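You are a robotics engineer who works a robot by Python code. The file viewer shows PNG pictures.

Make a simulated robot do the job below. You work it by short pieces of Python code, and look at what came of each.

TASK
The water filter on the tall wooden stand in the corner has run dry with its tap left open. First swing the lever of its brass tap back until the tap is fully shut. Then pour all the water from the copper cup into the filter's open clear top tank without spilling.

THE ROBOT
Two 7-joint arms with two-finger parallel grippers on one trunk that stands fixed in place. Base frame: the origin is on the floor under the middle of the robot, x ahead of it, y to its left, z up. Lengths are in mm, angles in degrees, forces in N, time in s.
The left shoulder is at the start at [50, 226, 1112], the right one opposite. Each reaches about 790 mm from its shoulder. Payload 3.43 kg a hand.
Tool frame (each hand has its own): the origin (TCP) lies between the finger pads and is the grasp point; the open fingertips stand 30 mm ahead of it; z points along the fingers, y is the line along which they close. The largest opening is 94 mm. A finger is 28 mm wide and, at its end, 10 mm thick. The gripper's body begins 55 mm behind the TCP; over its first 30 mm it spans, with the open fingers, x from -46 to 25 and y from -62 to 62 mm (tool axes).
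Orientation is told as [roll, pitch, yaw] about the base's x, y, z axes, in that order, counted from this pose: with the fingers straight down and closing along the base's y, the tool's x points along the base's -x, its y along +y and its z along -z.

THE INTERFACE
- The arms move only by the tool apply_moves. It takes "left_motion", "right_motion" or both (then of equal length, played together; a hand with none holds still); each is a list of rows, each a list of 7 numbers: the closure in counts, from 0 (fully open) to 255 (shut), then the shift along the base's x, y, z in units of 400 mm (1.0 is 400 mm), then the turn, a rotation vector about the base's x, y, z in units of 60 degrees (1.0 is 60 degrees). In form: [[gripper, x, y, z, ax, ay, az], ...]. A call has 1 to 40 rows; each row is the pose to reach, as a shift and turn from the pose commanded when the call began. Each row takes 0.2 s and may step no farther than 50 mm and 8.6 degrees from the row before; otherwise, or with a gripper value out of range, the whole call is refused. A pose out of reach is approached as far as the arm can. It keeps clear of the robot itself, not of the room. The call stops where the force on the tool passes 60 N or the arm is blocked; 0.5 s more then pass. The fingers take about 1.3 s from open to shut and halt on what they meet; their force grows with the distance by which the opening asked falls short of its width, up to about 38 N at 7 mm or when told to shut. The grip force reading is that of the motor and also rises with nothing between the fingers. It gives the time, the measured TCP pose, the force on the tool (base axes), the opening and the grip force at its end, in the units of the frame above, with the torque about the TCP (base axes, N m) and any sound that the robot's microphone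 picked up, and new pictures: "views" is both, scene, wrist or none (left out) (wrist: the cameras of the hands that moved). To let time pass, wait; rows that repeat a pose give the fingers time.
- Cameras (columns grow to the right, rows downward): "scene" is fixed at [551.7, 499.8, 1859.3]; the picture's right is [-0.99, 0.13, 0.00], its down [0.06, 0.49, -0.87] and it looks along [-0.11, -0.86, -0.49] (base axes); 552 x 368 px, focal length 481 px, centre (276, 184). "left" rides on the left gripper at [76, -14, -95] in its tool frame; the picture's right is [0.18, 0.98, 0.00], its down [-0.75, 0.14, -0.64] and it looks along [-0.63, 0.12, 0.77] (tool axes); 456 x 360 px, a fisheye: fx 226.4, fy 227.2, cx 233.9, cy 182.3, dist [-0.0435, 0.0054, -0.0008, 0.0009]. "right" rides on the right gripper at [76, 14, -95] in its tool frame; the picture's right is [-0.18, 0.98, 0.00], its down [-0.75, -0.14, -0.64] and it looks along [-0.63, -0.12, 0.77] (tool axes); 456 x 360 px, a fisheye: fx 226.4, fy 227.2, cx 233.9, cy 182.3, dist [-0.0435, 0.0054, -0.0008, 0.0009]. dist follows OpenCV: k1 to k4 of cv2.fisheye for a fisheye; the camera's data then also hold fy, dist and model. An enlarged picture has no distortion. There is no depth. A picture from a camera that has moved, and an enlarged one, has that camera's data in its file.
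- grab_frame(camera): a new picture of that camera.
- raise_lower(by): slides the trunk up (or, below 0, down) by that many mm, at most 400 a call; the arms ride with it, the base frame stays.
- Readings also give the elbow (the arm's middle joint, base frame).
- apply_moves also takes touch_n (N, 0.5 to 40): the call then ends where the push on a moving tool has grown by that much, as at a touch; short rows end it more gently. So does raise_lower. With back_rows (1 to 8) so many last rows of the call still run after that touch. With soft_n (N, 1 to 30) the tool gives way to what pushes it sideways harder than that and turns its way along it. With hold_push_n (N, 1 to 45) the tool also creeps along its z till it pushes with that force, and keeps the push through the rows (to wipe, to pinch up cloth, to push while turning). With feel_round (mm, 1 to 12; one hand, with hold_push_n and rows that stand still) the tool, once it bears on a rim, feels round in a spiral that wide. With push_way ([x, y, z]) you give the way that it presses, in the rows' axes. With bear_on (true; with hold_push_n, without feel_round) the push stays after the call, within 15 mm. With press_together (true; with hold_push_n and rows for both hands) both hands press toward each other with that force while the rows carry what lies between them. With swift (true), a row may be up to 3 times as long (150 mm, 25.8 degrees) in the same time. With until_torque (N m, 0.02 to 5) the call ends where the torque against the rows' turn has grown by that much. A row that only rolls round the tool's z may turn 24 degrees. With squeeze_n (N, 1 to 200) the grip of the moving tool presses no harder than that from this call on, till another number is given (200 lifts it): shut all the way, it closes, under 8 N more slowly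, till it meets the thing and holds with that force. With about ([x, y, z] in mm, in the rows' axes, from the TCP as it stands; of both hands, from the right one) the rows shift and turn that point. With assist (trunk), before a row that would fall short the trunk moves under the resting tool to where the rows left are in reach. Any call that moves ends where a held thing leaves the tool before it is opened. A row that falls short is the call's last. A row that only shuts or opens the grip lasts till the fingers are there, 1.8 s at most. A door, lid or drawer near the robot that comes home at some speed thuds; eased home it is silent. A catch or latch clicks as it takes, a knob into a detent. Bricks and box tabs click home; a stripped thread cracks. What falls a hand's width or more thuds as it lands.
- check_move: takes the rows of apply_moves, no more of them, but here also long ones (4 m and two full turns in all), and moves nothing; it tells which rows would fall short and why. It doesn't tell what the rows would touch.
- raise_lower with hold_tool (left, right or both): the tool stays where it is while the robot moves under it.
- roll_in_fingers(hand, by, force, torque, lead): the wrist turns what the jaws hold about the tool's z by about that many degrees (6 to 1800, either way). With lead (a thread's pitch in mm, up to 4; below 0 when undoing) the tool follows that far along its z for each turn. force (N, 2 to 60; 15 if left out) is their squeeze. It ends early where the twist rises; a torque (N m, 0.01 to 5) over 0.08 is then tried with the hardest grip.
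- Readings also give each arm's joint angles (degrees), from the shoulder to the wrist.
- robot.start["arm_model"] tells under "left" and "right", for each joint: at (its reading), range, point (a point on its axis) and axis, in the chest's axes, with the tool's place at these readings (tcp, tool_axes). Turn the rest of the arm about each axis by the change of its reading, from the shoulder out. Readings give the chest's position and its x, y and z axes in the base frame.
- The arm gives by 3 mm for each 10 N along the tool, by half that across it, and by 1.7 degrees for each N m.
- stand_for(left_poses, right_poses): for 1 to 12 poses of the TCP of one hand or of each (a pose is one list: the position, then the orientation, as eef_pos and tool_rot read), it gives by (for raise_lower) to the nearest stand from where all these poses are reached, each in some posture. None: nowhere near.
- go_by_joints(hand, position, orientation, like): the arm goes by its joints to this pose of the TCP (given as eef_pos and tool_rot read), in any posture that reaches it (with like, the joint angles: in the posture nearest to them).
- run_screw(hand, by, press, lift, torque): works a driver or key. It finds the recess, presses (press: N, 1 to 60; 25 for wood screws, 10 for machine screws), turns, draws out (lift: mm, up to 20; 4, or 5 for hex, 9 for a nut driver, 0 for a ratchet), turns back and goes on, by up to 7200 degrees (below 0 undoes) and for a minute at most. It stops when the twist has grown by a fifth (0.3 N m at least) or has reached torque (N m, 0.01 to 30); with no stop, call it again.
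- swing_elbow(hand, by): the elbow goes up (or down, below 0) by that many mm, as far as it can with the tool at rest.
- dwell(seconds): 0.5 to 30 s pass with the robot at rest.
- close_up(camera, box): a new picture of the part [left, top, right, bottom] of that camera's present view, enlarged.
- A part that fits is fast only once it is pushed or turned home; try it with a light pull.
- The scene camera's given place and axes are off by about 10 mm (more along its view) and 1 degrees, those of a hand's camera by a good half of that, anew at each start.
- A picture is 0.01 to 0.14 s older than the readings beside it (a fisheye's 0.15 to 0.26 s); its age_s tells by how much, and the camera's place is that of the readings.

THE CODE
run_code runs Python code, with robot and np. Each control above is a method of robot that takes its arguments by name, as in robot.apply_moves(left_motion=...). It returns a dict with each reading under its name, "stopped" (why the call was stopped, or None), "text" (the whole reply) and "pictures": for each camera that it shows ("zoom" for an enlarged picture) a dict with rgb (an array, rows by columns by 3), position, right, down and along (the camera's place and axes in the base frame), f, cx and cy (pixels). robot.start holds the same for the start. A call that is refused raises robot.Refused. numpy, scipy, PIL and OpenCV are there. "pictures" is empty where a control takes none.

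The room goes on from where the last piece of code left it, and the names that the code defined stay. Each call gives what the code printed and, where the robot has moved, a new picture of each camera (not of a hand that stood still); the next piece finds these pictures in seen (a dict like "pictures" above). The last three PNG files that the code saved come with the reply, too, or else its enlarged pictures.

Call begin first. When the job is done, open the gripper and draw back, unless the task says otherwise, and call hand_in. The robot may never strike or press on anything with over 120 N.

Request:
begin()

```text
The code runs in /workdir/runs/start0.
time: 0.0
left_eef_pos: [380.7, 226.4, 1295.6]
left_tool_rot: [-0.1, 0.0, 0.0]
left_wrist_force: [0.6, 0.1, -0.5]
left_torque: [0.01, -0.03, -0.02]
left_width: 94.2
left_gripper_force: 0.1
left_joint angles: [-25.0, 146.7, 61.6, 74.9, -42.3, 115.2, -141.2]
left_elbow: [170.9, 378.5, 1347.0]
right_eef_pos: [483.0, -225.5, 1134.7]
right_tool_rot: [0.0, 0.1, 0.0]
right_wrist_force: [0.0, -0.7, 0.5]
right_torque: [0.02, 0.01, 0.02]
right_width: 94.1
right_gripper_force: 0.1
right_joint angles: [108.6, 38.9, -78.2, 80.5, -78.5, 115.2, -134.3]
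right_elbow: [283.1, -400.9, 1197.0]
trunk travel left (down, up): [-140.0, 127.0]
chest position: [1.5, 0.3, 1112.9]
chest axes: [[1.0, 0.0, 0.0], [0.0, 1.0, 0.0], [0.0, 0.0, 1.0]]
at 0 s; pictures: scene, right, left
```

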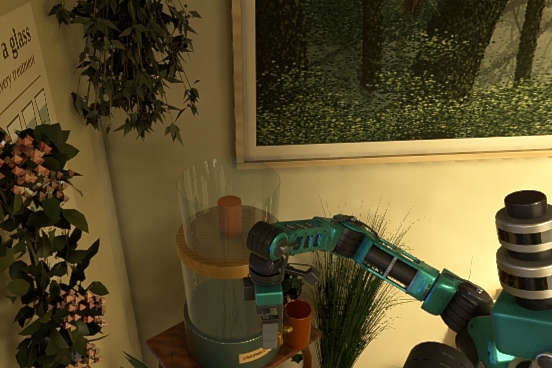

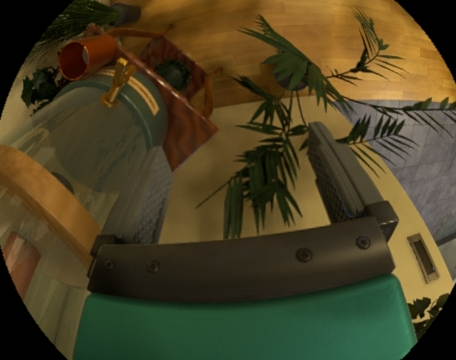

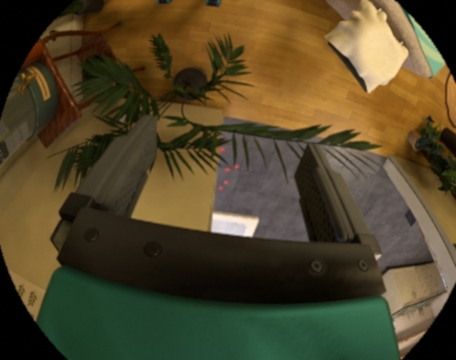

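```python
print(robot.start.keys())
for k,v in robot.start['pictures'].items():
    print(k,{a:(b if a!='rgb' else b.shape) for a,b in v.items()})
print(robot.start['arm_model'])
r=robot.close_up(camera='scene',box=[140,140,340,368])
r=robot.close_up(camera='right',box=[40,10,200,140])
r=robot.close_up(camera='scene',box=[230,280,330,368])
print(r['text'])
```

```text
dict_keys(['stopped', 'text', 'time', 'left_eef_pos', 'left_tool_rot', 'left_wrist_force', 'left_torque', 'left_width', 'left_gripper_force', 'left_joint angles', 'left_elbow', 'right_eef_pos', 'right_tool_rot', 'right_wrist_force', 'right_torque', 'right_width', 'right_gripper_force', 'right_joint angles', 'right_elbow', 'trunk travel left (down, up)', 'chest position', 'chest axes', 'pictures', 'arm_model'])
scene {'position': array([ 551.7,  499.8, 1859.3]), 'right': array([-0.9918,  0.1275,  0.    ]), 'down': array([ 0.063 ,  0.4901, -0.8694]), 'along': array([-0.1108, -0.8623, -0.4941]), 'f': 481.0, 'cx': 276.0, 'cy': 184.0, 'age_s': 0.088, 'rgb': (368, 552, 3)}
right {'position': array([ 406.4, -212.3, 1230. ]), 'right': array([0.1827, 0.9831, 0.0015]), 'down': array([ 0.753 , -0.1409,  0.6427]), 'along': array([ 0.6322, -0.1162, -0.7661]), 'f': 226.4, 'cx': 233.9, 'cy': 182.3, 'fy': 227.2, 'dist': array([-0.0435,  0.0054, -0.0008,  0.0009]), 'model': 'fisheye', 'age_s': 0.187, 'rgb': (360, 456, 3)}
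left {'position': array([ 305.3,  211.9, 1391.4]), 'right': array([-1.844e-01,  9.828e-01, -5.000e-04]), 'down': array([0.7535, 0.1417, 0.6421]), 'along': array([ 0.6311,  0.118 , -0.7666]), 'f': 226.4, 'cx': 233.9, 'cy': 182.3, 'fy': 227.2, 'dist': array([-0.0435,  0.0054, -0.0008,  0.0009]), 'model': 'fisheye', 'age_s': 0.173, 'rgb': (360, 456, 3)}
{'left': {'at': [-25.0, 146.68, 61.58, 74.91, -42.26, 115.16, -141.23], 'range': [[-66.0, 170.0], [-23.0, 147.0], [-147.0, 147.0], [2.0, 144.0], [-164.0, 164.0], [-115.0, 115.0], [-172.0, 172.0]], 'point': [[50.0, 161.2, 0.0], [50.0, 225.6, 0.0], [82.2, 275.7, 69.0], [170.0, 377.8, 234.8], [239.9, 339.0, 288.2], [380.9, 225.7, 373.4], [380.9, 225.7, 318.4]], 'axis': [[0.0, -1.0, 0.0], [0.9063, 0.0, -0.4226], [-0.3531, -0.5494, -0.7573], [0.6866, 0.3977, -0.6086], [-0.7055, 0.5666, -0.4257], [0.6262, 0.7797, -0.0002], [-0.0003, 0.0005, 1.0]], 'slides': [False, False, False, False, False, False, False], 'tcp': [381.0, 225.6, 183.4], 'tool_axes': [[-1.0, 0.0, -0.0003], [0.0, 1.0, -0.0005], [0.0003, -0.0005, -1.0]]}, 'right': {'at': [108.56, 38.9, -78.15, 80.51, -78.49, 115.16, -134.28], 'range': [[-66.0, 170.0], [-23.0, 147.0], [-147.0, 147.0], [2.0, 144.0], [-164.0, 164.0], [-115.0, 115.0], [-172.0, 172.0]], 'point': [[50.0, -161.2, 0.0], [50.0, -225.6, 0.0], [117.2, -282.9, 22.6], [284.5, -401.2, 83.1], [356.8, -355.1, 126.7], [483.1, -225.6, 211.8], [483.1, -225.6, 156.8]], 'axis': [[0.0, -1.0, 0.0], [0.3183, 0.0, -0.948], [0.7378, -0.628, 0.2477], [-0.4337, -0.1597, 0.8868], [0.6318, 0.6477, 0.4257], [-0.716, 0.6981, 0.0005], [0.0, 0.0008, -1.0]], 'slides': [False, False, False, False, False, False, False], 'tcp': [483.1, -225.5, 21.8], 'tool_axes': [[-1.0, -0.0001, 0.0], [-0.0001, 1.0, 0.0008], [0.0, 0.0008, -1.0]]}}
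4.18 times; it has an f, cx and cy of its own
at 0 s; pictures: 002_zoom.png, 003_zoom.png, 004_zoom.png
```

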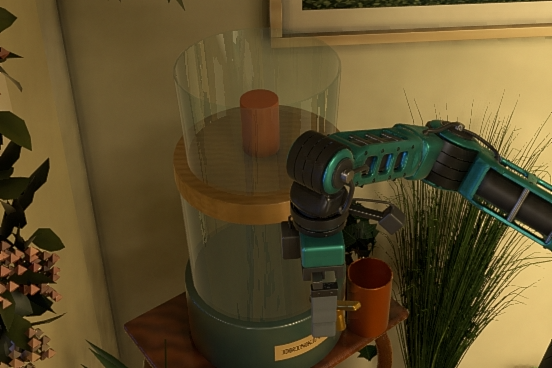

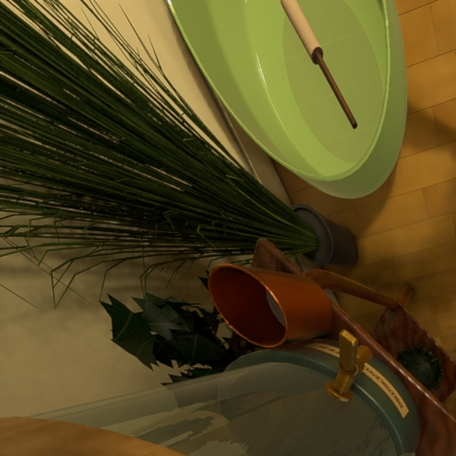

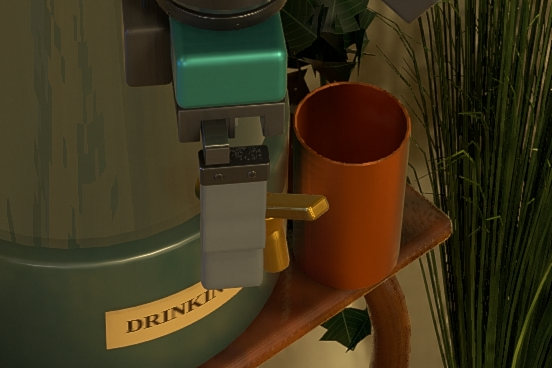

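```python
import cv2, math
from scipy.spatial.transform import Rotation as Rot
from PIL import Image, ImageDraw
np.set_printoptions(precision=1,suppress=True)
def ray(p,u,v):
    if p.get('model')=='fisheye':
        x=(u-p['cx'])/p['f']; y=(v-p['cy'])/p['fy']
        td=math.hypot(x,y); t=td; k=p['dist']
        for _ in range(20):
            t=td/(1+k[0]*t**2+k[1]*t**4+k[2]*t**6+k[3]*t**8)
        d=np.array([x/td*math.sin(t),y/td*math.sin(t),math.cos(t)]) if td>1e-9 else np.array([0,0,1.])
    else:
        d=np.array([(u-p['cx'])/p['f'],(v-p['cy'])/p.get('fy',p['f']),1.])
    w=d[0]*np.array(p['right'])+d[1]*np.array(p['down'])+d[2]*np.array(p['along'])
    return np.array(p['position'],float),w/np.linalg.norm(w)
def proj(p,P):
    P=np.atleast_2d(np.array(P,float))-np.array(p['position'])
    x=P@np.array(p['right']);y=P@np.array(p['down']);z=P@np.array(p['along'])
    if p.get('model')=='fisheye':
        r=np.hypot(x,y);t=np.arctan2(r,z);k=p['dist']
        td=t*(1+k[0]*t**2+k[1]*t**4+k[2]*t**6+k[3]*t**8)
        return np.stack([p['cx']+p['f']*td*x/r,p['cy']+p['fy']*td*y/r],1)
    return np.stack([p['cx']+p['f']*x/z,p['cy']+p.get('fy',p['f'])*y/z],1)
def tri(*obs):
    A=np.zeros((3,3));b=np.zeros(3);rs=[]
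    for p,u,v in obs:
        o,d=ray(p,u,v);M=np.eye(3)-np.outer(d,d);A+=M;b+=M@o;rs.append((o,M))
    X=np.linalg.solve(A,b)
    return X,[round(float(np.linalg.norm(M@(X-o))),1) for o,M in rs]
def atz(p,u,v,z):
    o,d=ray(p,u,v);return o+d*(z-o[2])/d[2]
def save(p,name,s=2):
    Image.fromarray(p['rgb']).resize((p['rgb'].shape[1]*s,p['rgb'].shape[0]*s),Image.LANCZOS).save(name)
S0=robot.start['pictures']
zs1=robot.close_up(camera='scene',box=[140,140,340,368])['pictures']['zoom']
zr=robot.close_up(camera='right',box=[40,10,200,140])['pictures']['zoom']
zs2=robot.close_up(camera='scene',box=[230,280,330,368])['pictures']['zoom']
print({k:v for k,v in zr.items() if k!='rgb'})
print('cup rim',tri((zr,247,305),(zs2,352,123)))
print('lever tip',tri((zr,347,334),(zs2,322,205)))
print('core top',tri((S0['right'],10,240),(S0['scene'],230,201)))
save(S0['right'],'r.png');save(S0['scene'],'s.png')
```

```text
{'position': array([ 406.4, -212.3, 1230. ]), 'right': array([0.2, 1. , 0. ]), 'down': array([ 0.8, -0.1,  0.6]), 'along': array([ 0.6, -0.1, -0.8]), 'f': 229.0, 'cx': 490.9, 'cy': 490.9, 'age_s': 0.187}
cup rim (array([ 354.6, -525.3,  845.3]), [0.0, 0.0])
lever tip (array([ 404.8, -363.4,  941.9]), [2.2, 2.2])
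core top (array([ 545.4, -662.4, 1130.8]), [19.0, 19.0])
at 0 s; pictures: r.png, s.png
```

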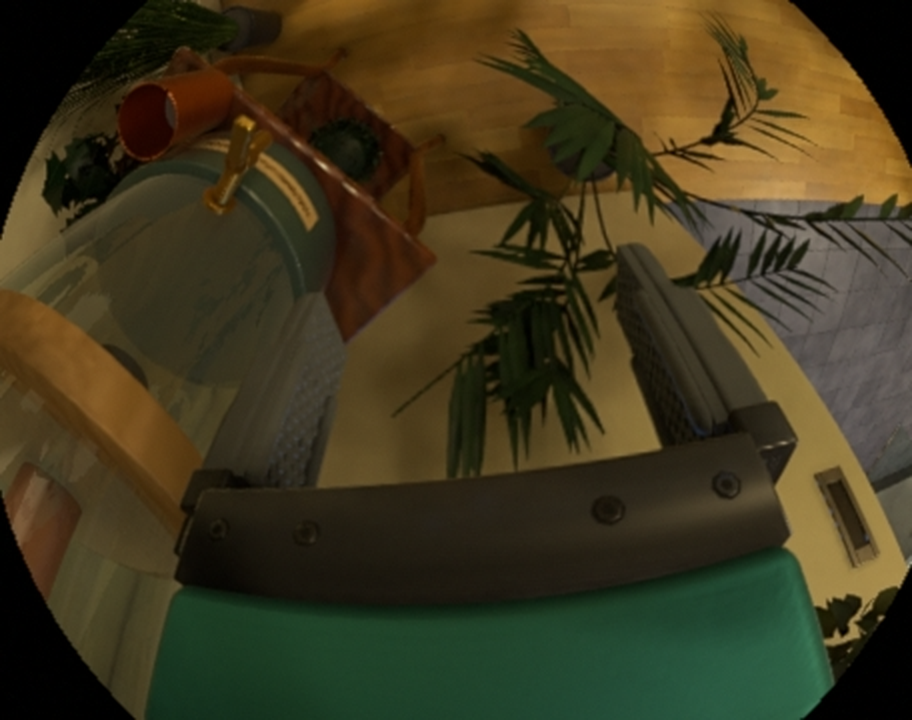

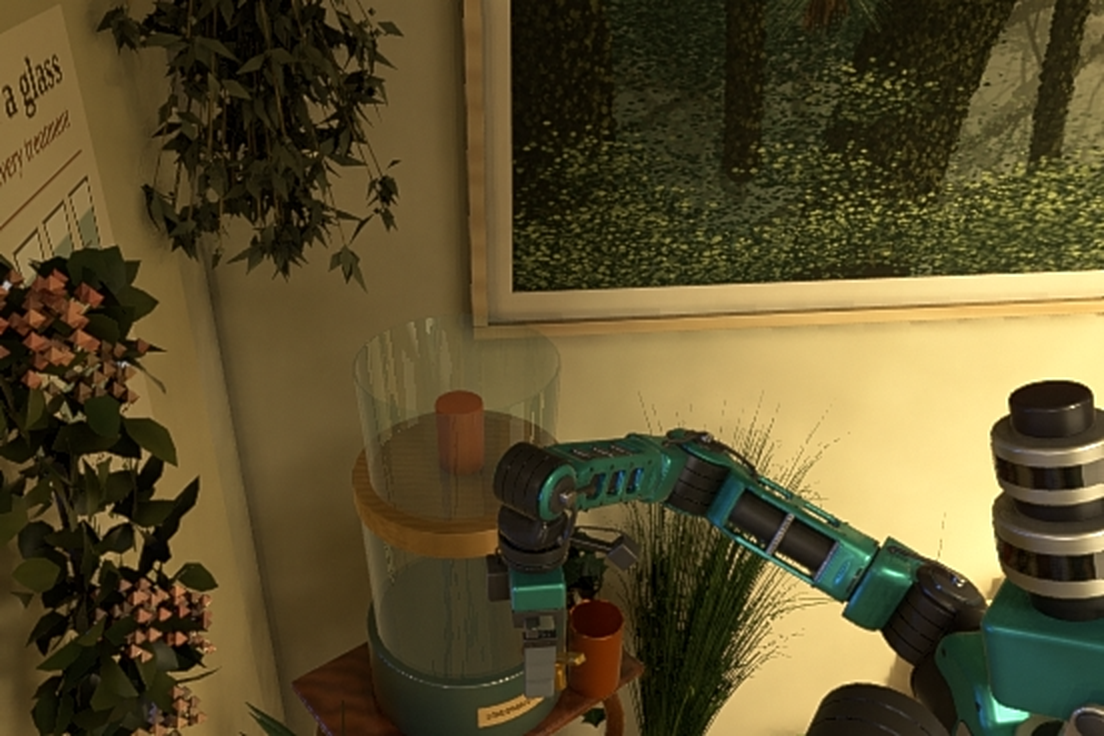

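```python
R0=np.diag([-1.,1,-1])
def Rrpy(rpy): return Rot.from_euler('xyz',rpy,degrees=True).as_matrix()@R0
def rpyR(R): return Rot.from_matrix(R@R0.T).as_euler('xyz',degrees=True)
last=robot.start
grip={'left':0,'right':0}
def pose(h='right'):
    return np.array(last[h+'_eef_pos'],float),Rrpy(last[h+'_tool_rot'])
def rows_to(h,wps,step=30,astep=6,g=None,start=None):
    p0,Ra=start if start is not None else pose(h)
    g=grip[h] if g is None else g
    rows=[];pp,Rp=p0,Ra
    for P,R in wps:
        P=np.array(P,float)
        rv=Rot.from_matrix(R@Rp.T).as_rotvec()
        n=max(1,int(np.ceil(max(np.linalg.norm(P-pp)/step,np.degrees(np.linalg.norm(rv))/astep))))
        for i in range(1,n+1):
            t=i/n
            Pi=pp+(P-pp)*t;Ri=Rot.from_rotvec(rv*t).as_matrix()@Rp
            rows.append([g,*((Pi-p0)/400),*(np.degrees(Rot.from_matrix(Ri@Ra.T).as_rotvec())/60)])
        pp,Rp=P,R
    return [[float(x) for x in r] for r in rows]
def show(r,h='right'):
    print('t',r.get('time'),'stop',r['stopped'],'pos',r[h+'_eef_pos'],'rot',r[h+'_tool_rot'],'F',r[h+'_wrist_force'],'T',[float(x) for x in r[h+'_torque']],'w',r[h+'_width'],'gf',r[h+'_gripper_force'],'\n  J',r[h+'_joint angles'],'elb',r[h+'_elbow'],'chest',r.get('chest position'))
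    for l in r['text'].split('\n'):
        if not any(l.startswith(s) for s in ('left_','right_','time','trunk travel','chest')): print('  |',l)
def mv(h,wps,step=30,astep=6,g=None,**kw):
    global last
    rows=rows_to(h,wps,step,astep,g)
    if g is not None: grip[h]=g
    r=robot.apply_moves(**{h+'_motion':rows},**kw);last=r;show(r,h);return r
def chk(h,wps,step=30,astep=6):
    r=robot.check_move(**{h+'_motion':rows_to(h,wps,step,astep)});print(r['text']);return r
chk('right',[([420,-190,1150],Rrpy([0,0,-45]))])
```

```text
every row is in reach
at 0 s; pictures: scene
```

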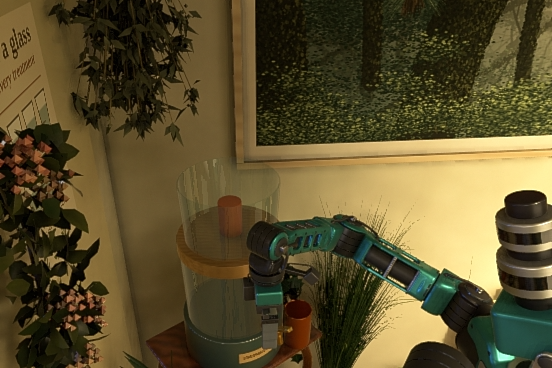

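```python
r=mv('right',[([400,-190,1150],Rrpy([0,0,-45]))])
```

```text
t 2.0 stop None pos [401.3, -191.0, 1150.8] rot [0.1, -0.1, -45.2] F [0.0, -0.1, -0.4] T [0.01, -0.04, 0.02] w 94.1 gf 0.0 
  J [127.3, 43.4, -95.6, 98.9, -59.9, 105.3, -76.7] elb [236.6, -421.0, 1250.5] chest [-0.7, 0.6, 1110.5]
  | right joints allow a turn about the tool's z of: [270.0, -100.0]
at 2 s; pictures: scene, right
```

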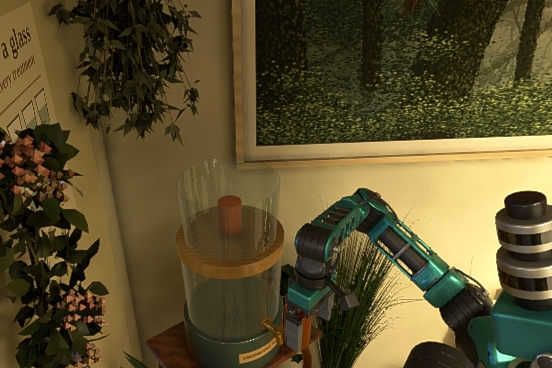

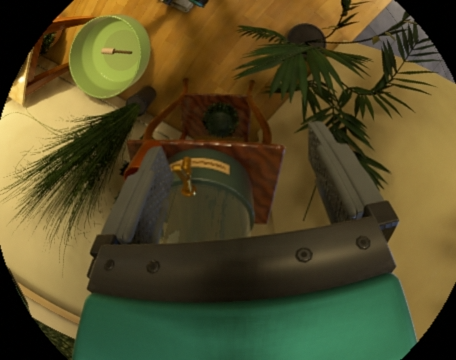

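```python
A=dict(seen)
za=robot.close_up(camera='right',box=[150,135,230,215])['pictures']['zoom']
zb=robot.close_up(camera='scene',box=[235,300,325,360])['pictures']['zoom']
zc=robot.close_up(camera='scene',box=[140,140,340,368])['pictures']['zoom']
```

```text
at 2 s; pictures: 012_zoom.png, 013_zoom.png, 014_zoom.png
```

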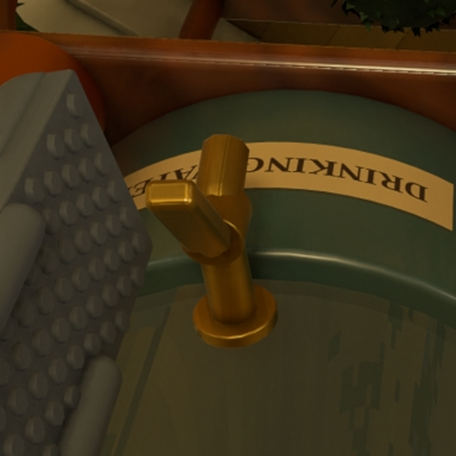

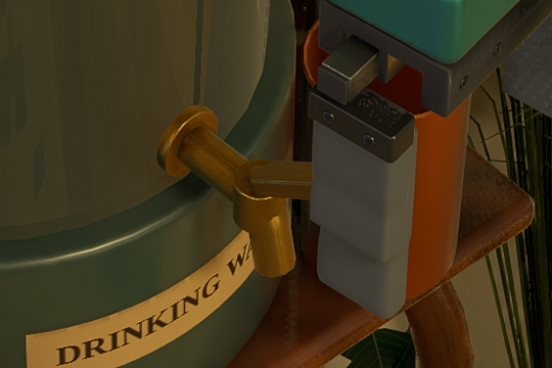

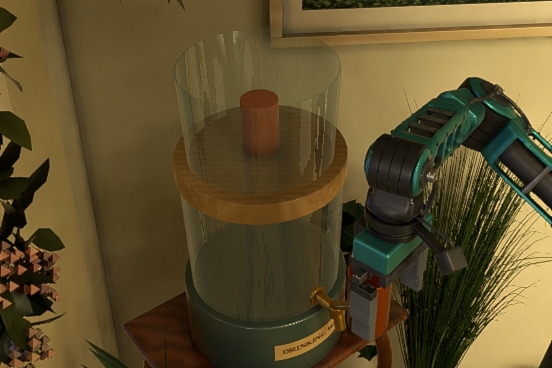

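```python
print('flange',tri((za,235,315),(zb,187,141),(zr,339,392)))
print('spout end',tri((za,225,146),(zb,275,268),(zr,365,353)))
print('pivot',tri((za,220,243),(zb,260,178)))
print('lever tip',tri((za,170,192),(zs2,322,205),(zr,347,334)))
print('table corner R',tri((A['right'],283,146),(S0['right'],218,130),(zc,123,325)))
print('table corner L',tri((A['right'],130,141),(zb,535,215),(zr,262,238)))
```

```text
flange (array([ 461.3, -439.1,  894.4]), [3.4, 2.2, 4.7])
spout end (array([ 428. , -398.3,  854.2]), [2.1, 2.1, 3.9])
pivot (array([ 433.1, -397.1,  910.6]), [0.7, 0.7])
lever tip (array([ 404.5, -364.1,  940.7]), [0.4, 2.0, 2.4])
table corner R (array([ 639.3, -294.2,  891.1]), [83.5, 66.0, 149.1])
table corner L (array([ 273. , -541.7,  709.5]), [4.0, 1.5, 2.6])
at 2 s; pictures: none, as the robot has not moved
```

```python
print('pot',tri((S0['left'],190,80),(A['right'],306,38)))
print('leaf tip',tri((S0['right'],239,30),(A['right'],237,27)))
print('table corner R',tri((A['right'],283,146),(S0['right'],218,130)))
print('table corner Rback',tri((A['right'],268,222),(S0['right'],173,171),(zc,123,325)))
chk('right',[([500,-230,1070],Rrpy([0,0,-75]))])
save(A['right'],'r.png');save(S0['left'],'l.png')
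```

```text
pot (array([637.4,  34. , 204.7]), [7.5, 7.5])
leaf tip (array([  479. ,   -91.1, -4494.7]), [34.1, 34.1])
table corner R (array([ 628.1, -292.2,  760.1]), [4.4, 4.4])
table corner Rback (array([ 761.8, -486.1,  778.9]), [31.2, 60.2, 43.3])
every row is in reach
at 2 s; pictures: scene, r.png, l.png
```

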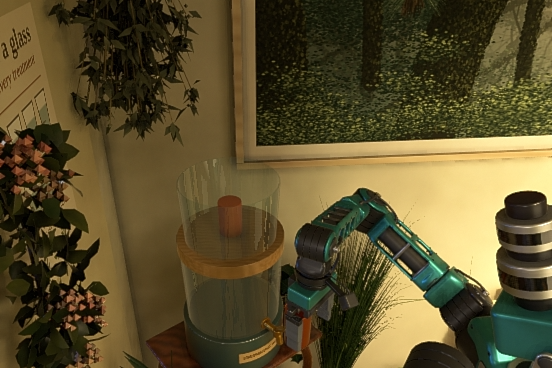

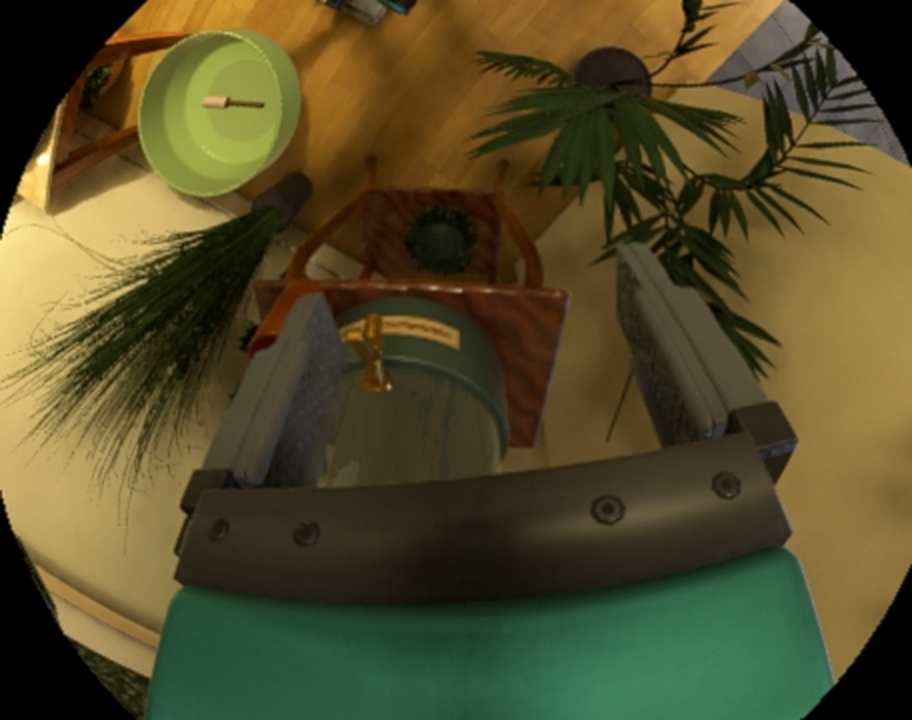

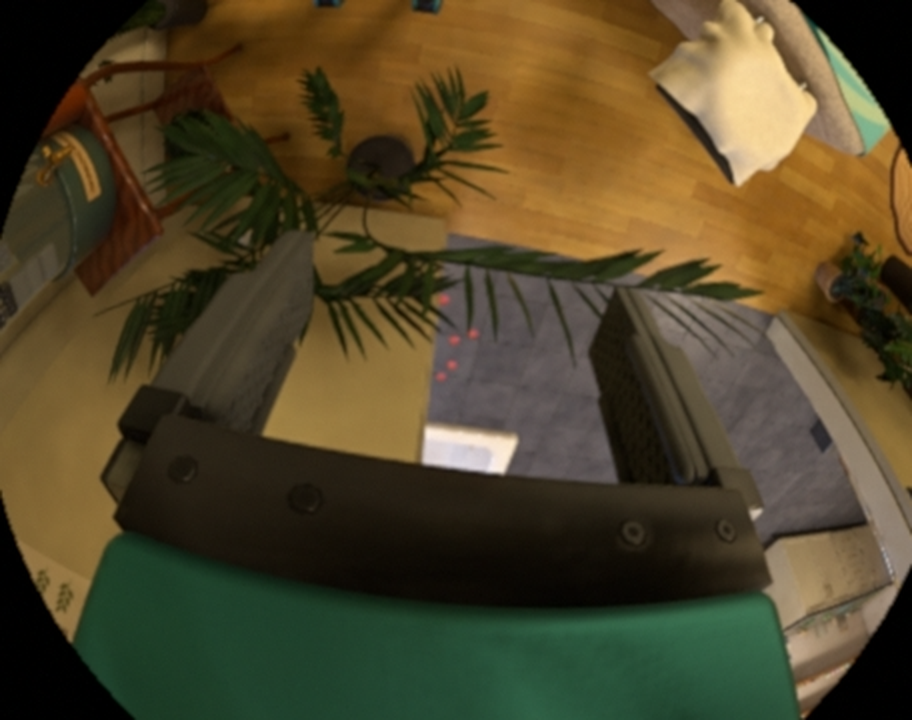

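```python
print('frond base',tri((S0['left'],146,96),(A['right'],306,46),(S0['right'],318,80)))
print('frond tip',tri((S0['left'],74,95),(A['right'],236,78),(S0['right'],263,62)))
print('corner',tri((A['right'],283,146),(S0['right'],218,130),(S0['left'],81,115)))
print('corner2',tri((A['right'],268,222),(S0['right'],173,171),(S0['left'],46,147)))
r=mv('right',[([480,-270,1100],Rrpy([0,0,-100]))])
```

```text
frond base (array([548.4, -41.6, 699. ]), [15.7, 30.8, 15.6])
frond tip (array([ 449.9, -180.1,  920.2]), [34.7, 46.0, 12.6])
corner (array([ 637.1, -297.1,  738.2]), [3.9, 6.2, 4.2])
corner2 (array([ 666. , -395.7,  883.9]), [30.5, 23.5, 25.6])
t 4.5 stop None pos [478.6, -268.5, 1099.3] rot [-0.1, 0.1, -99.6] F [0.3, 0.1, -0.4] T [0.02, 0.01, 0.02] w 94.1 gf 0.1 
  J [123.6, 46.2, -107.2, 85.7, -67.7, 99.4, -42.5] elb [240.8, -433.4, 1234.5] chest [-1.1, 0.0, 1114.2]
  | right joints allow a turn about the tool's z of: [220.0, -130.0]
at 4 s; pictures: scene, right
```

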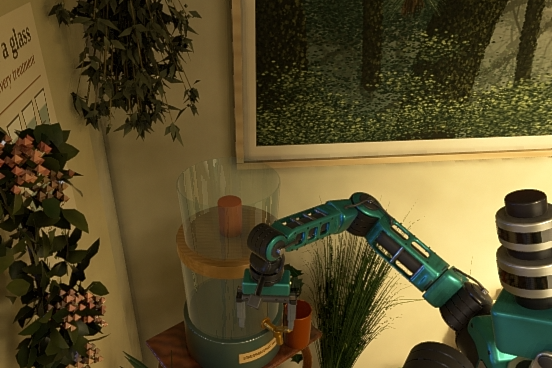

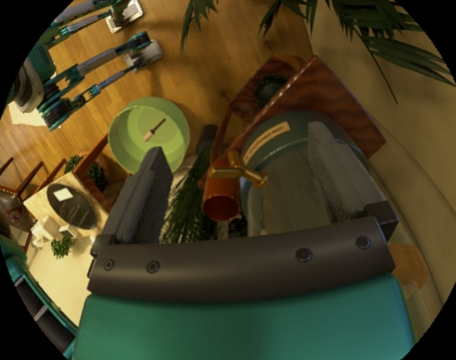

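```python
B=dict(seen)
zd=robot.close_up(camera='right',box=[195,140,280,225])['pictures']['zoom']
ze=robot.close_up(camera='scene',box=[235,295,325,355])['pictures']['zoom']
zf=robot.close_up(camera='right',box=[190,40,400,250])['pictures']['zoom']
```

```text
at 4 s; pictures: 019_zoom.png, 020_zoom.png, 021_zoom.png
```

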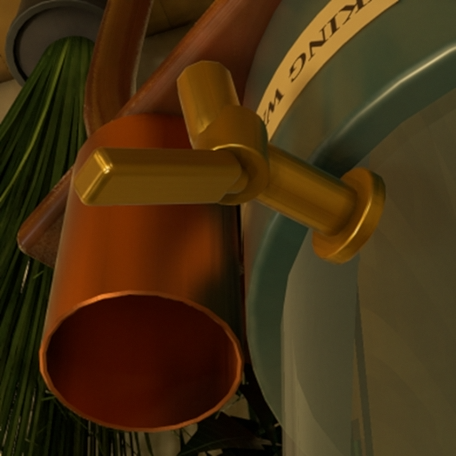

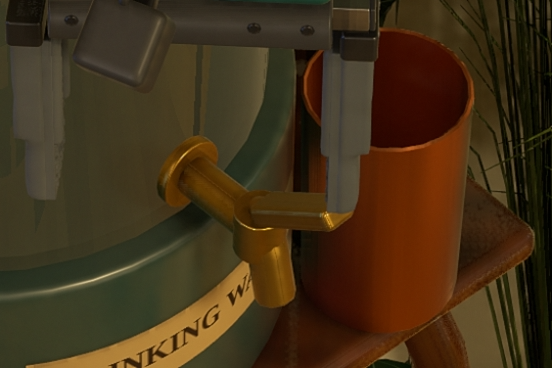

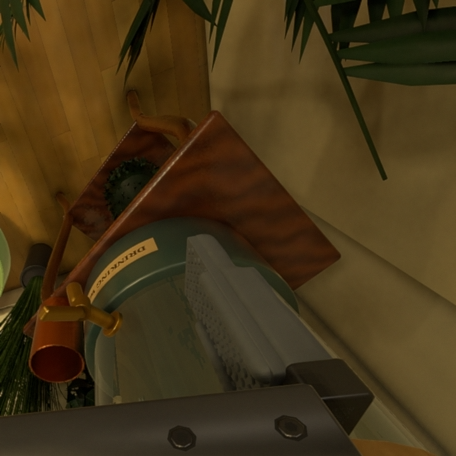

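```python
print('flange',tri((za,235,315),(zd,347,215),(zr,339,392)),tri((za,235,315),(zd,347,215),(ze,187,172)))
print('spout end',tri((za,225,146),(zd,203,78),(zr,365,353)),tri((za,225,146),(zd,203,78),(ze,275,298)))
print('lever root',tri((za,218,243),(zd,240,175),(ze,256,208)))
print('lever tip',tri((za,170,192),(zd,92,177),(zr,347,334)),tri((za,170,192),(zd,92,177),(zs2,322,205)))
print('cup rim',tri((zr,247,305),(zd,142,361)),tri((zr,247,305),(zd,142,361),(zs2,352,123)))
print('corner R',tri((A['right'],283,146),(S0['right'],218,130),(zf,215,111)))
print('corner Rback',tri((A['right'],268,222),(S0['right'],173,171),(zf,341,256)))
print('corner L',tri((A['right'],128,141),(zd,18,243),(zr,262,238),(ze,535,245)))
```

```text
flange (array([ 463.1, -444.1,  890. ]), [3.5, 0.9, 4.1]) (array([ 460.6, -448.9,  884.1]), [0.9, 1.5, 2.4])
spout end (array([ 428.8, -399.5,  853.4]), [2.6, 0.9, 3.3]) (array([ 426.5, -402.5,  849.2]), [0.5, 0.6, 1.1])
lever root (array([ 435.1, -410.6,  896.7]), [1.2, 1.9, 2.3])
lever tip (array([ 406.2, -370.5,  932.8]), [0.8, 1.6, 1.3]) (array([ 404.2, -371.8,  931.9]), [1.8, 1.9, 3.0])
cup rim (array([ 356.1, -519.5,  854. ]), [1.1, 1.1]) (array([ 355.5, -521.1,  851.2]), [0.5, 1.8, 1.3])
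corner R (array([ 645.2, -299.6,  729.6]), [6.3, 4.1, 2.6])
corner Rback (array([ 598.5, -342. ,  989.3]), [16.4, 25.0, 38.2])
corner L (array([ 271.6, -539.6,  716.6]), [4.4, 5.4, 2.1, 2.6])
at 4 s; pictures: none, as the robot has not moved
```

```python
from scipy.optimize import least_squares
AM=robot.start['arm_model']['right']
def fk(q,chest=(0,0,1112.9),full=False):
    T=np.eye(4);pts=[]
    for i in range(7):
        a=np.array(AM['axis'][i]);a=a/np.linalg.norm(a);p=np.array(AM['point'][i])
        pts.append(T[:3,:3]@p+T[:3,3]+chest)
        R=Rot.from_rotvec(a*np.radians(q[i]-AM['at'][i])).as_matrix()
        M=np.eye(4);M[:3,:3]=R;M[:3,3]=p-R@p;T=T@M
    P=T[:3,:3]@np.array(AM['tcp'])+T[:3,3]+chest
    R=T[:3,:3]@np.array(AM['tool_axes']).T
    return (P,R,np.array(pts)) if full else (P,R)
P,R,pts=fk(last['right_joint angles'],np.array(last['chest position']),True);print(P,rpyR(R),pts)
def circ(c,r,z,n=90):
    t=np.linspace(0,2*np.pi,n);return np.stack([c[0]+r*np.cos(t),c[1]+r*np.sin(t),np.full(n,z)],1)
def fitcirc(obs,x0):
    def res(x):
        o=[]
        for p,uvs in obs:
            c=proj(p,circ(x[:2],x[3],x[2],1500))
            for uv in uvs: o.append(np.min(np.linalg.norm(c-np.array(uv),axis=1))/p['f']*np.linalg.norm(np.array(p['position'])-x[:3])/ (1 if p is not None else 1))
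        return o
    s=least_squares(res,x0,diff_step=1e-3);return s.x,np.array(res(s.x))
print('cup',fitcirc([(zd,[(42,360),(243,360),(140,293),(145,431),(70,313),(215,313),(75,414),(215,410)]),(zs2,[(294,120),(411,125),(352,83),(352,164)]),(zr,[(208,278),(286,330),(225,264),(268,347)])],[356,-520,852,38]))
save(zc,'a.png');save(B['right'],'b.png')
```

```text
[ 477.9 -268.7 1098.7] [ -0.1   0.1 -99.6] [[  48.9 -161.2 1114.2]
 [  48.9 -225.6 1114.2]
 [ 101.4 -291.4 1149.1]
 [ 238.8 -431.7 1233.3]
 [ 322.5 -390.1 1256. ]
 [ 478.3 -269.1 1288.7]
 [ 478.2 -269.  1233.7]]
cup (array([ 360.8, -509.4,  866.1,   40. ]), array([0.6, 1.1, 2. , 1.6, 2.3, 0.1, 1.9, 1.4, 3.2, 3.9, 3.9, 2.3, 0.4,
       0.4, 0.9, 1.2]))
at 4 s; pictures: a.png, b.png
```

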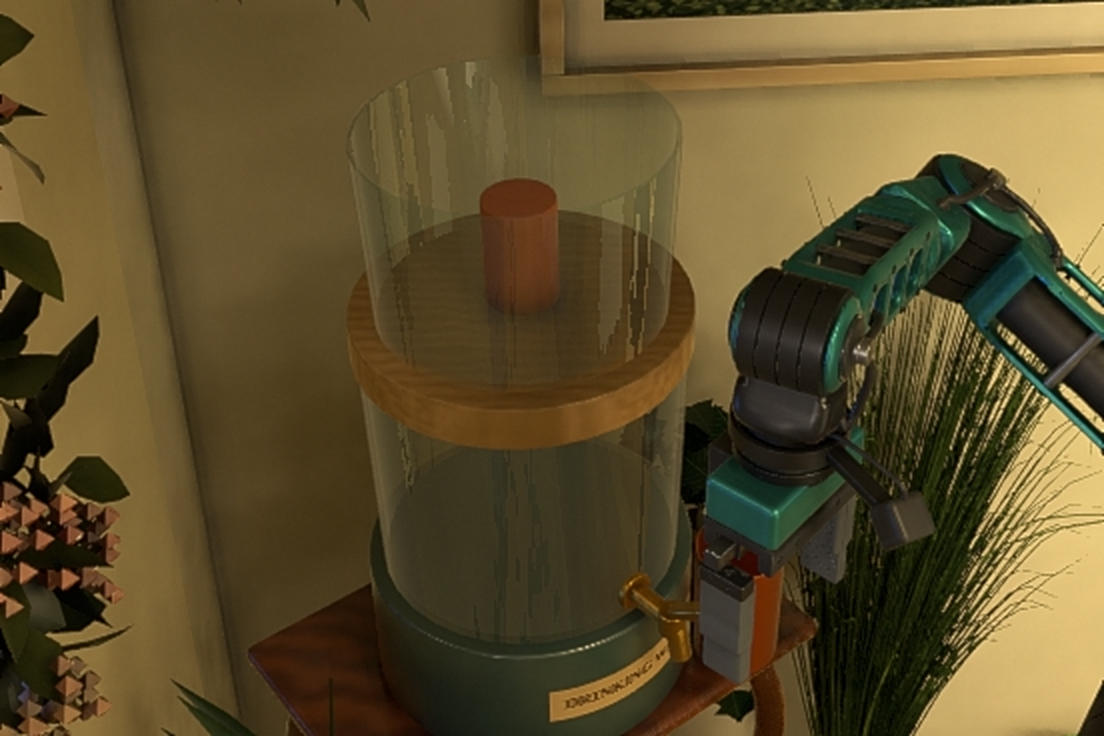

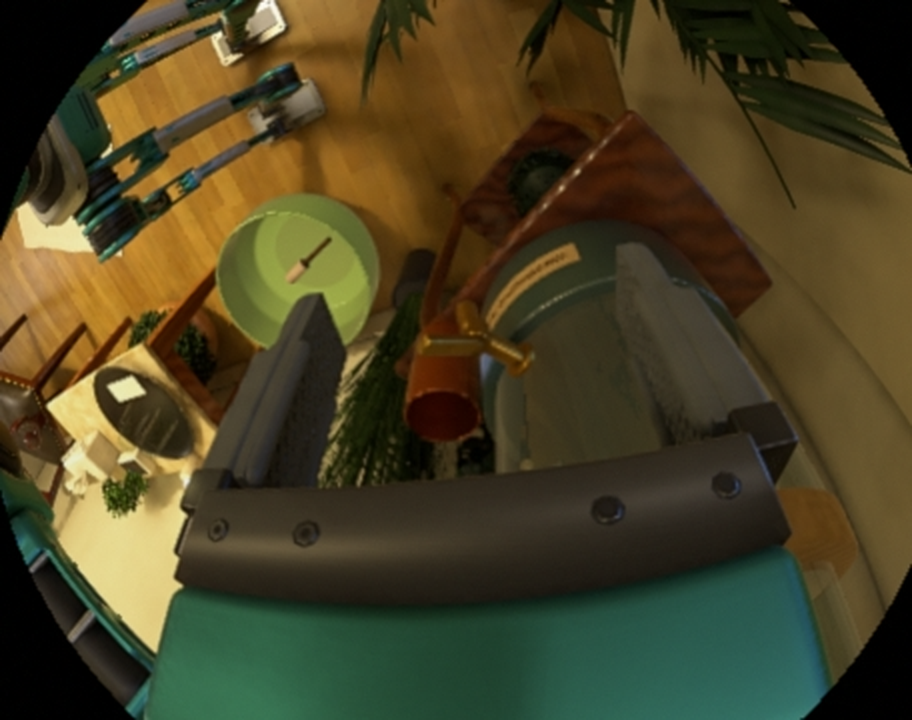

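```python
w=[([400,-280,1060],Rrpy([0,-10,-70])),([360,-330,1000],Rrpy([0,-30,-54]))]
c=chk('right',w)
if 'every row' in c['text']: r=mv('right',w)
```

```text
every row is in reach
t 7.1 stop None pos [358.6, -330.9, 998.9] rot [0.1, -29.9, -53.9] F [0.2, -0.7, -0.2] T [-0.01, 0.0, 0.02] w 94.1 gf 0.2 
  J [125.0, 70.7, -115.9, 136.3, -104.1, 100.4, -65.2] elb [151.3, -505.8, 1173.8] chest [-0.2, 0.0, 1112.2]
  | right joints allow a turn about the tool's z of: [240.0, -110.0]
at 7 s; pictures: scene, right
```

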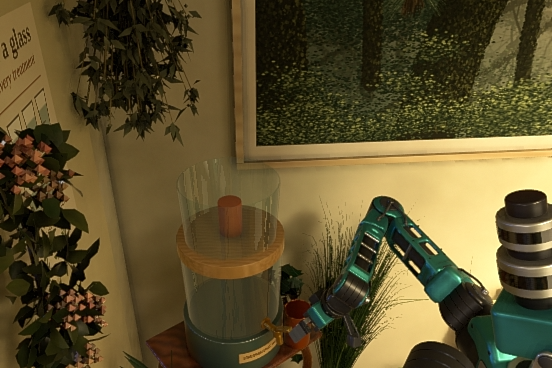

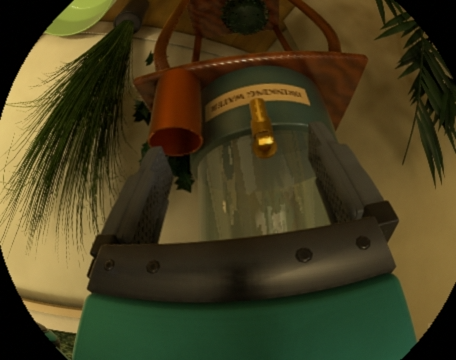

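```python
C=dict(seen)
zg=robot.close_up(camera='right',box=[225,90,300,165])['pictures']['zoom']
zh=robot.close_up(camera='right',box=[125,55,235,165])['pictures']['zoom']
zi=robot.close_up(camera='right',box=[120,10,380,200])['pictures']['zoom']
```

```text
at 7 s; pictures: 025_zoom.png, 026_zoom.png, 027_zoom.png
```

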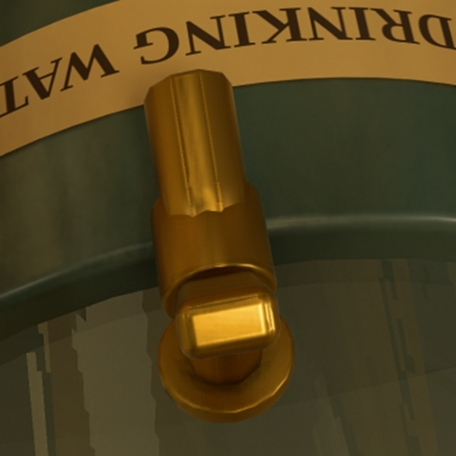

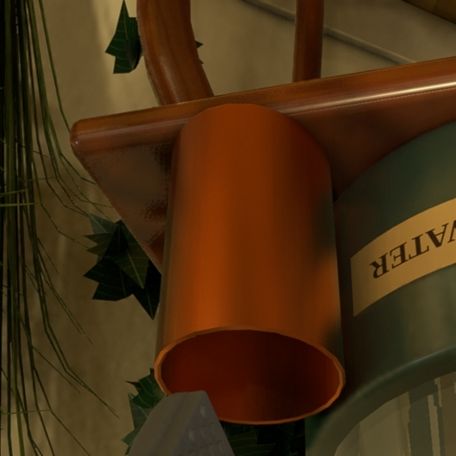

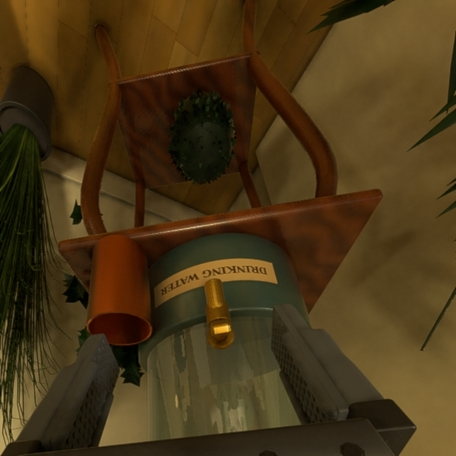

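```python
print('flange',tri((za,235,315),(zd,347,215),(zg,227,362)))
print('spout end',tri((za,225,146),(zd,203,78),(zg,188,92)))
print('lever tip',tri((za,170,192),(zd,92,177),(zg,227,325)),tri((za,170,192),(zd,92,177),(zg,227,325),(zs2,322,205)))
print('body top',tri((za,219,241),(zd,238,173),(zg,220,296),(ze,260,207)))
print('cup rim',tri((zh,250,375),(zd,142,361)),tri((zh,250,375),(zd,142,361),(zr,247,305),(zs2,352,123)))
print('corner R',tri((A['right'],283,146),(zi,381,193),(zf,215,111)))
print('corner L',tri((zh,72,137),(zd,18,243),(zr,262,238),(ze,535,245)))
print('label corner',tri((zi,277,283),(zf,158,250),(za,454,232)))
def ell(p,uvs,x0):
    pass
def fitcirc(obs,x0,fix={}):
    def res(x):
        x=np.array(x)
        for k,v in fix.items(): x[k]=v
        o=[]
        for p,uvs in obs:
            for uv in uvs:
                o_,d=ray(p,*uv);c=circ(x[:2],x[3],x[2],4000)-o_
                dist=np.linalg.norm(c-np.outer(c@d,d),axis=1).min()
                Pz=atz(p,*uv,x[2]);s=np.sign(np.linalg.norm(Pz[:2]-x[:2])-x[3])
                o.append(s*dist)
        return o
    s=least_squares(res,np.array(x0,float),diff_step=1e-3);x=s.x
    for k,v in fix.items(): x[k]=v
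    return x,np.array(res(s.x))
print('cup',fitcirc([(zd,[(40,360),(245,360),(140,292),(145,432),(70,312),(215,313),(75,414),(215,410)]),(zh,[(154,372),(346,378),(245,326),(255,425),(180,340),(320,346),(320,414)])],[356,-520,852,38]))
cb=atz(zg,178,325,930);cb2=atz(zg,277,318,930);print(np.linalg.norm(cb-cb2))
```

```text
flange (array([ 461.3, -430.8,  906.6]), [6.3, 3.7, 3.0])
spout end (array([ 428.9, -388.1,  872.7]), [6.2, 3.5, 3.2])
lever tip (array([ 408.2, -362. ,  946.2]), [5.0, 3.1, 2.6]) (array([ 406.7, -360.4,  946.8]), [3.5, 5.2, 3.0, 3.9])
body top (array([ 435.8, -396.2,  914.2]), [3.9, 4.9, 2.7, 3.2])
cup rim (array([ 364.6, -502.7,  872.9]), [0.2, 0.2]) (array([ 361.9, -500.5,  873.6]), [2.4, 3.4, 3.6, 3.4])
corner R (array([ 637. , -294.9,  748.6]), [7.0, 2.9, 4.9])
corner L (array([ 283.1, -519.6,  746.7]), [4.4, 3.3, 1.8, 7.4])
label corner (array([ 536.3, -395.6,  836.5]), [2.5, 2.8, 4.6])
cup (array([ 365.7, -501. ,  877.1,   39.5]), array([ 0.1,  0.3, -0.6,  0.1, -0.8,  0.2,  0.5, -0.9,  0. ,  0.2,  0.6,
       -0.2, -0. ,  0.2,  0.4]))
18.249653855959746
at 7 s; pictures: none, as the robot has not moved
```

```python
P,R=pose()
def draw(p,items,name,s=2):
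    im=Image.fromarray(p['rgb']).resize((p['rgb'].shape[1]*s,p['rgb'].shape[0]*s),Image.LANCZOS);d=ImageDraw.Draw(im)
    for pts,col in items:
        uv=(proj(p,pts))*s
        if len(uv)==1: u,v=uv[0];d.ellipse([u-3,v-3,u+3,v+3],outline=col)
        else: d.line([tuple(x) for x in uv],fill=col,width=1)
    im.save(name)
def tipbox(P,R,sg,w=47):
    return np.array([P+R@np.array(c) for c in [(14,sg*w,-20),(14,sg*w,30),(-14,sg*w,30),(-14,sg*w,-20),(-14,sg*w,30),(-14,sg*(w+10),30),(14,sg*(w+10),30),(14,sg*w,30)]])
f1=robot.close_up(camera='right',box=[100,130,210,240])['pictures']['zoom']
f2=robot.close_up(camera='right',box=[280,110,400,230])['pictures']['zoom']
draw(f1,[(tipbox(P,R,-1),'red')],'a.png');draw(f2,[(tipbox(P,R,1),'red')],'b.png')
print(R.T@(C['right']['position']-P))
```

```text
[ 75.2  14.5 -94.5]
at 7 s; pictures: a.png, b.png
```

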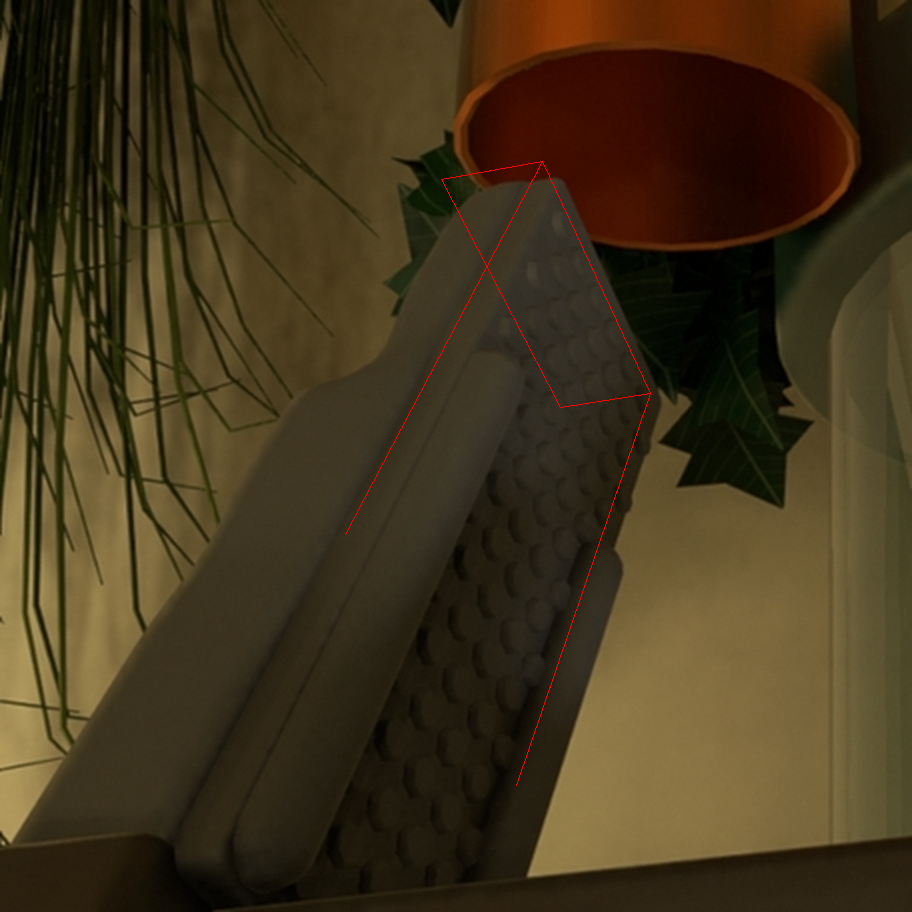

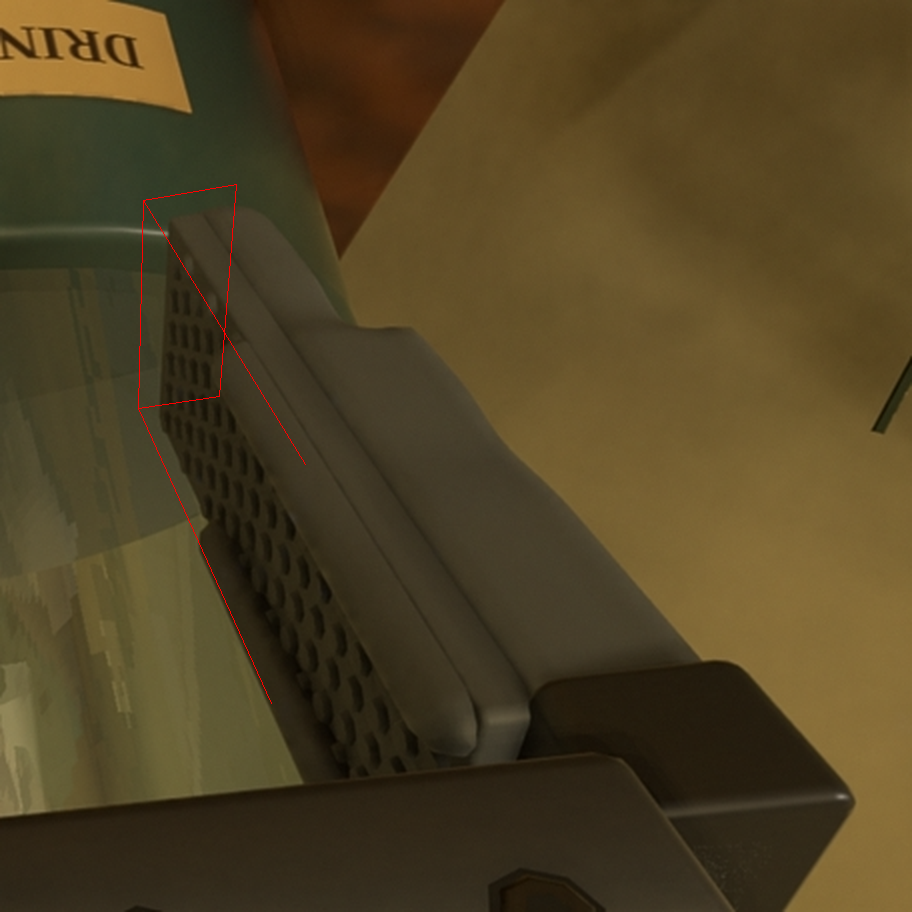

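```python
def corr(p,x):
    q=dict(p);M=np.array([p['right'],p['down'],p['along']]).T
    U,_,Vt=np.linalg.svd(M);M=U@Vt
    M2=M@Rot.from_rotvec(np.radians(x[3:6])).as_matrix()
    q['position']=np.array(p['position'])+M@x[:3];q['right'],q['down'],q['along']=M2.T
    return q
def is_scene(p): return abs(p['position'][2]-1859.3)<1
LM={'flange':[(za,235,315),(zd,347,215),(zg,227,362),(ze,187,172),(zr,339,392)],
'spout':[(za,225,146),(zd,203,78),(zg,188,90),(ze,275,296),(zr,365,353)],
'tip':[(za,170,192),(zd,92,177),(zg,227,325),(zs2,321,206),(zr,347,334)],
'cL':[(zh,72,137),(zd,18,243),(zr,262,238),(ze,535,240)],
'cR':[(A['right'],283,146),(zi,381,193),(zf,215,112)],
'lab1':[(zi,277,283),(zf,158,250),(za,454,232),(zb,27,334),(f2,96,56)],
'lab2':[(zi,272,262),(zf,153,238),(za,452,183),(zc,276,361),(f2,82,6)],
'cup':[(zh,250,375),(zd,142,361),(zr,247,305),(zs2,352,123)],
'foot1':[(zi,100,27),(A['right'],186,79),(zf,61,194)],
'foot2':[(A['right'],252,81),(zf,133,91)],
}
Pc,Rc=pose()
FING=[(f1,Pc+Rc@np.array([14,-47,30]),(280,86)),(f1,Pc+Rc@np.array([-14,-47,30]),(331,202)),(f2,Pc+Rc@np.array([14,47,30]),(84,107)),(f2,Pc+Rc@np.array([-14,47,30]),(80,209))]
def BA():
    names=list(LM);X0=np.concatenate([np.zeros(12)]+[tri(*LM[n])[0] for n in names])
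    def res(x):
        o=list(x[:3]/3)+list(x[3:6]/0.4)+list(x[6:9]/8)+list(x[9:12]/0.7)
        for i,n in enumerate(names):
            X=x[12+3*i:15+3*i]
            for p,u,v in LM[n]:
                q=corr(p,x[6:12] if is_scene(p) else x[:6]);oo,d=ray(q,u,v);e=X-oo;L=e@d;e=e-L*d
                sig=math.hypot(1.0,1.5*L/p['f'])
                o+=list(e/sig)
        for p,X,uv in FING:
            oo,d=ray(corr(p,x[:6]),*uv);e=X-oo;o+=list((e-(e@d)*d)/0.7)
        return np.array(o)
    s=least_squares(res,X0,loss='soft_l1')
    return s.x[:6],s.x[6:12],{n:s.x[12+3*i:15+3*i] for i,n in enumerate(names)}
xh,xs,pts=BA()
def cc(p): return corr(p,xs if is_scene(p) else xh)
def tric(*obs): return tri(*[(cc(p),u,v) for p,u,v in obs])
print(np.round(xh,2).tolist(),np.round(xs,2).tolist())
for n in LM: print(n,pts[n],tric(*LM[n])[1])
print('body top',tric((za,219,241),(zd,238,173),(zg,220,296),(ze,260,207)))
```

```text
[-4.01, -2.74, 1.45, -0.61, 0.81, -0.88] [2.03, 10.18, 5.69, 0.58, -0.66, -1.03]
flange [ 465.6 -433.6  905.2] [5.3, 0.1, 0.9, 0.5, 4.3]
spout [ 431.8 -391.8  870.6] [4.7, 0.3, 0.9, 0.3, 4.3]
tip [ 409.5 -364.8  945.1] [3.3, 1.1, 0.9, 1.3, 1.6]
cL [ 287.4 -525.7  751.6] [1.5, 2.4, 4.5, 2.5]
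cR [ 640.  -295.8  741.9] [3.6, 2.2, 2.1]
lab1 [ 538.3 -397.   835.2] [1.3, 0.8, 2.2, 0.5, 1.4]
lab2 [ 537.  -396.3  801.8] [1.6, 1.7, 3.0, 0.2, 1.1]
cup [ 366.2 -507.8  872.4] [0.3, 0.4, 1.2, 1.0]
foot1 [ 319.5 -559.7  -66.2] [4.2, 5.8, 2.1]
foot2 [ 643.6 -337.6  -46.5] [3.4, 3.4]
body top (array([ 438.4, -400.7,  912.5]), [2.8, 1.7, 0.9, 1.7])
at 7 s; pictures: none, as the robot has not moved
```

```python
piv=np.array([438.,-400.5,911.]);yaw=-52.0
u=-np.array([math.cos(math.radians(yaw)),math.sin(math.radians(yaw)),0]);v=np.array([u[1],-u[0],0]);Z=np.array([0,0,1.])
print(u,v,(pts['tip']-piv)@u,(pts['tip']-piv)@v,(pts['flange']-piv)@u,(pts['flange']-piv)@v)
RL=Rrpy([0,-60,yaw])
def tcp_for(th,rc=44):
    t=math.radians(th)
    c=piv+u*(rc*math.cos(t)+4.5*math.sin(t))+Z*(rc*math.sin(t)-4.5*math.cos(t))
    return c-RL@np.array([-14,0,30])
Pst=tcp_for(15)-RL[:,2]*45
print(Pst)
w=[(Pst+Z*15,Rrpy([0,-50,yaw])),(Pst,RL)]
c=chk('right',w+[(tcp_for(15),RL),(tcp_for(50),RL),(tcp_for(100),RL)])
if 'every row' in c['text']: r=mv('right',w,step=15,astep=4,g=255,squeeze_n=20)
```

```text
[-0.6  0.8 -0. ] [0.8 0.6 0. ] 45.62747443347858 -0.47335159878131705 -43.097881014653254 1.342097451484623
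[ 366.8 -309.4  943.4]
every row is in reach
t 9.4 stop None pos [367.3, -309.8, 943.9] rot [0.0, -60.1, -52.1] F [0.0, -0.4, -0.2] T [-0.01, -0.02, -0.02] w 39.0 gf 0.1 
  J [109.2, 47.6, -130.9, 141.5, -136.6, 114.4, -34.8] elb [260.2, -440.5, 1170.4] chest [-0.2, 0.0, 1112.7]
  | right joints allow a turn about the tool's z of: [200.0, -140.0]
at 10 s; pictures: scene, right
```

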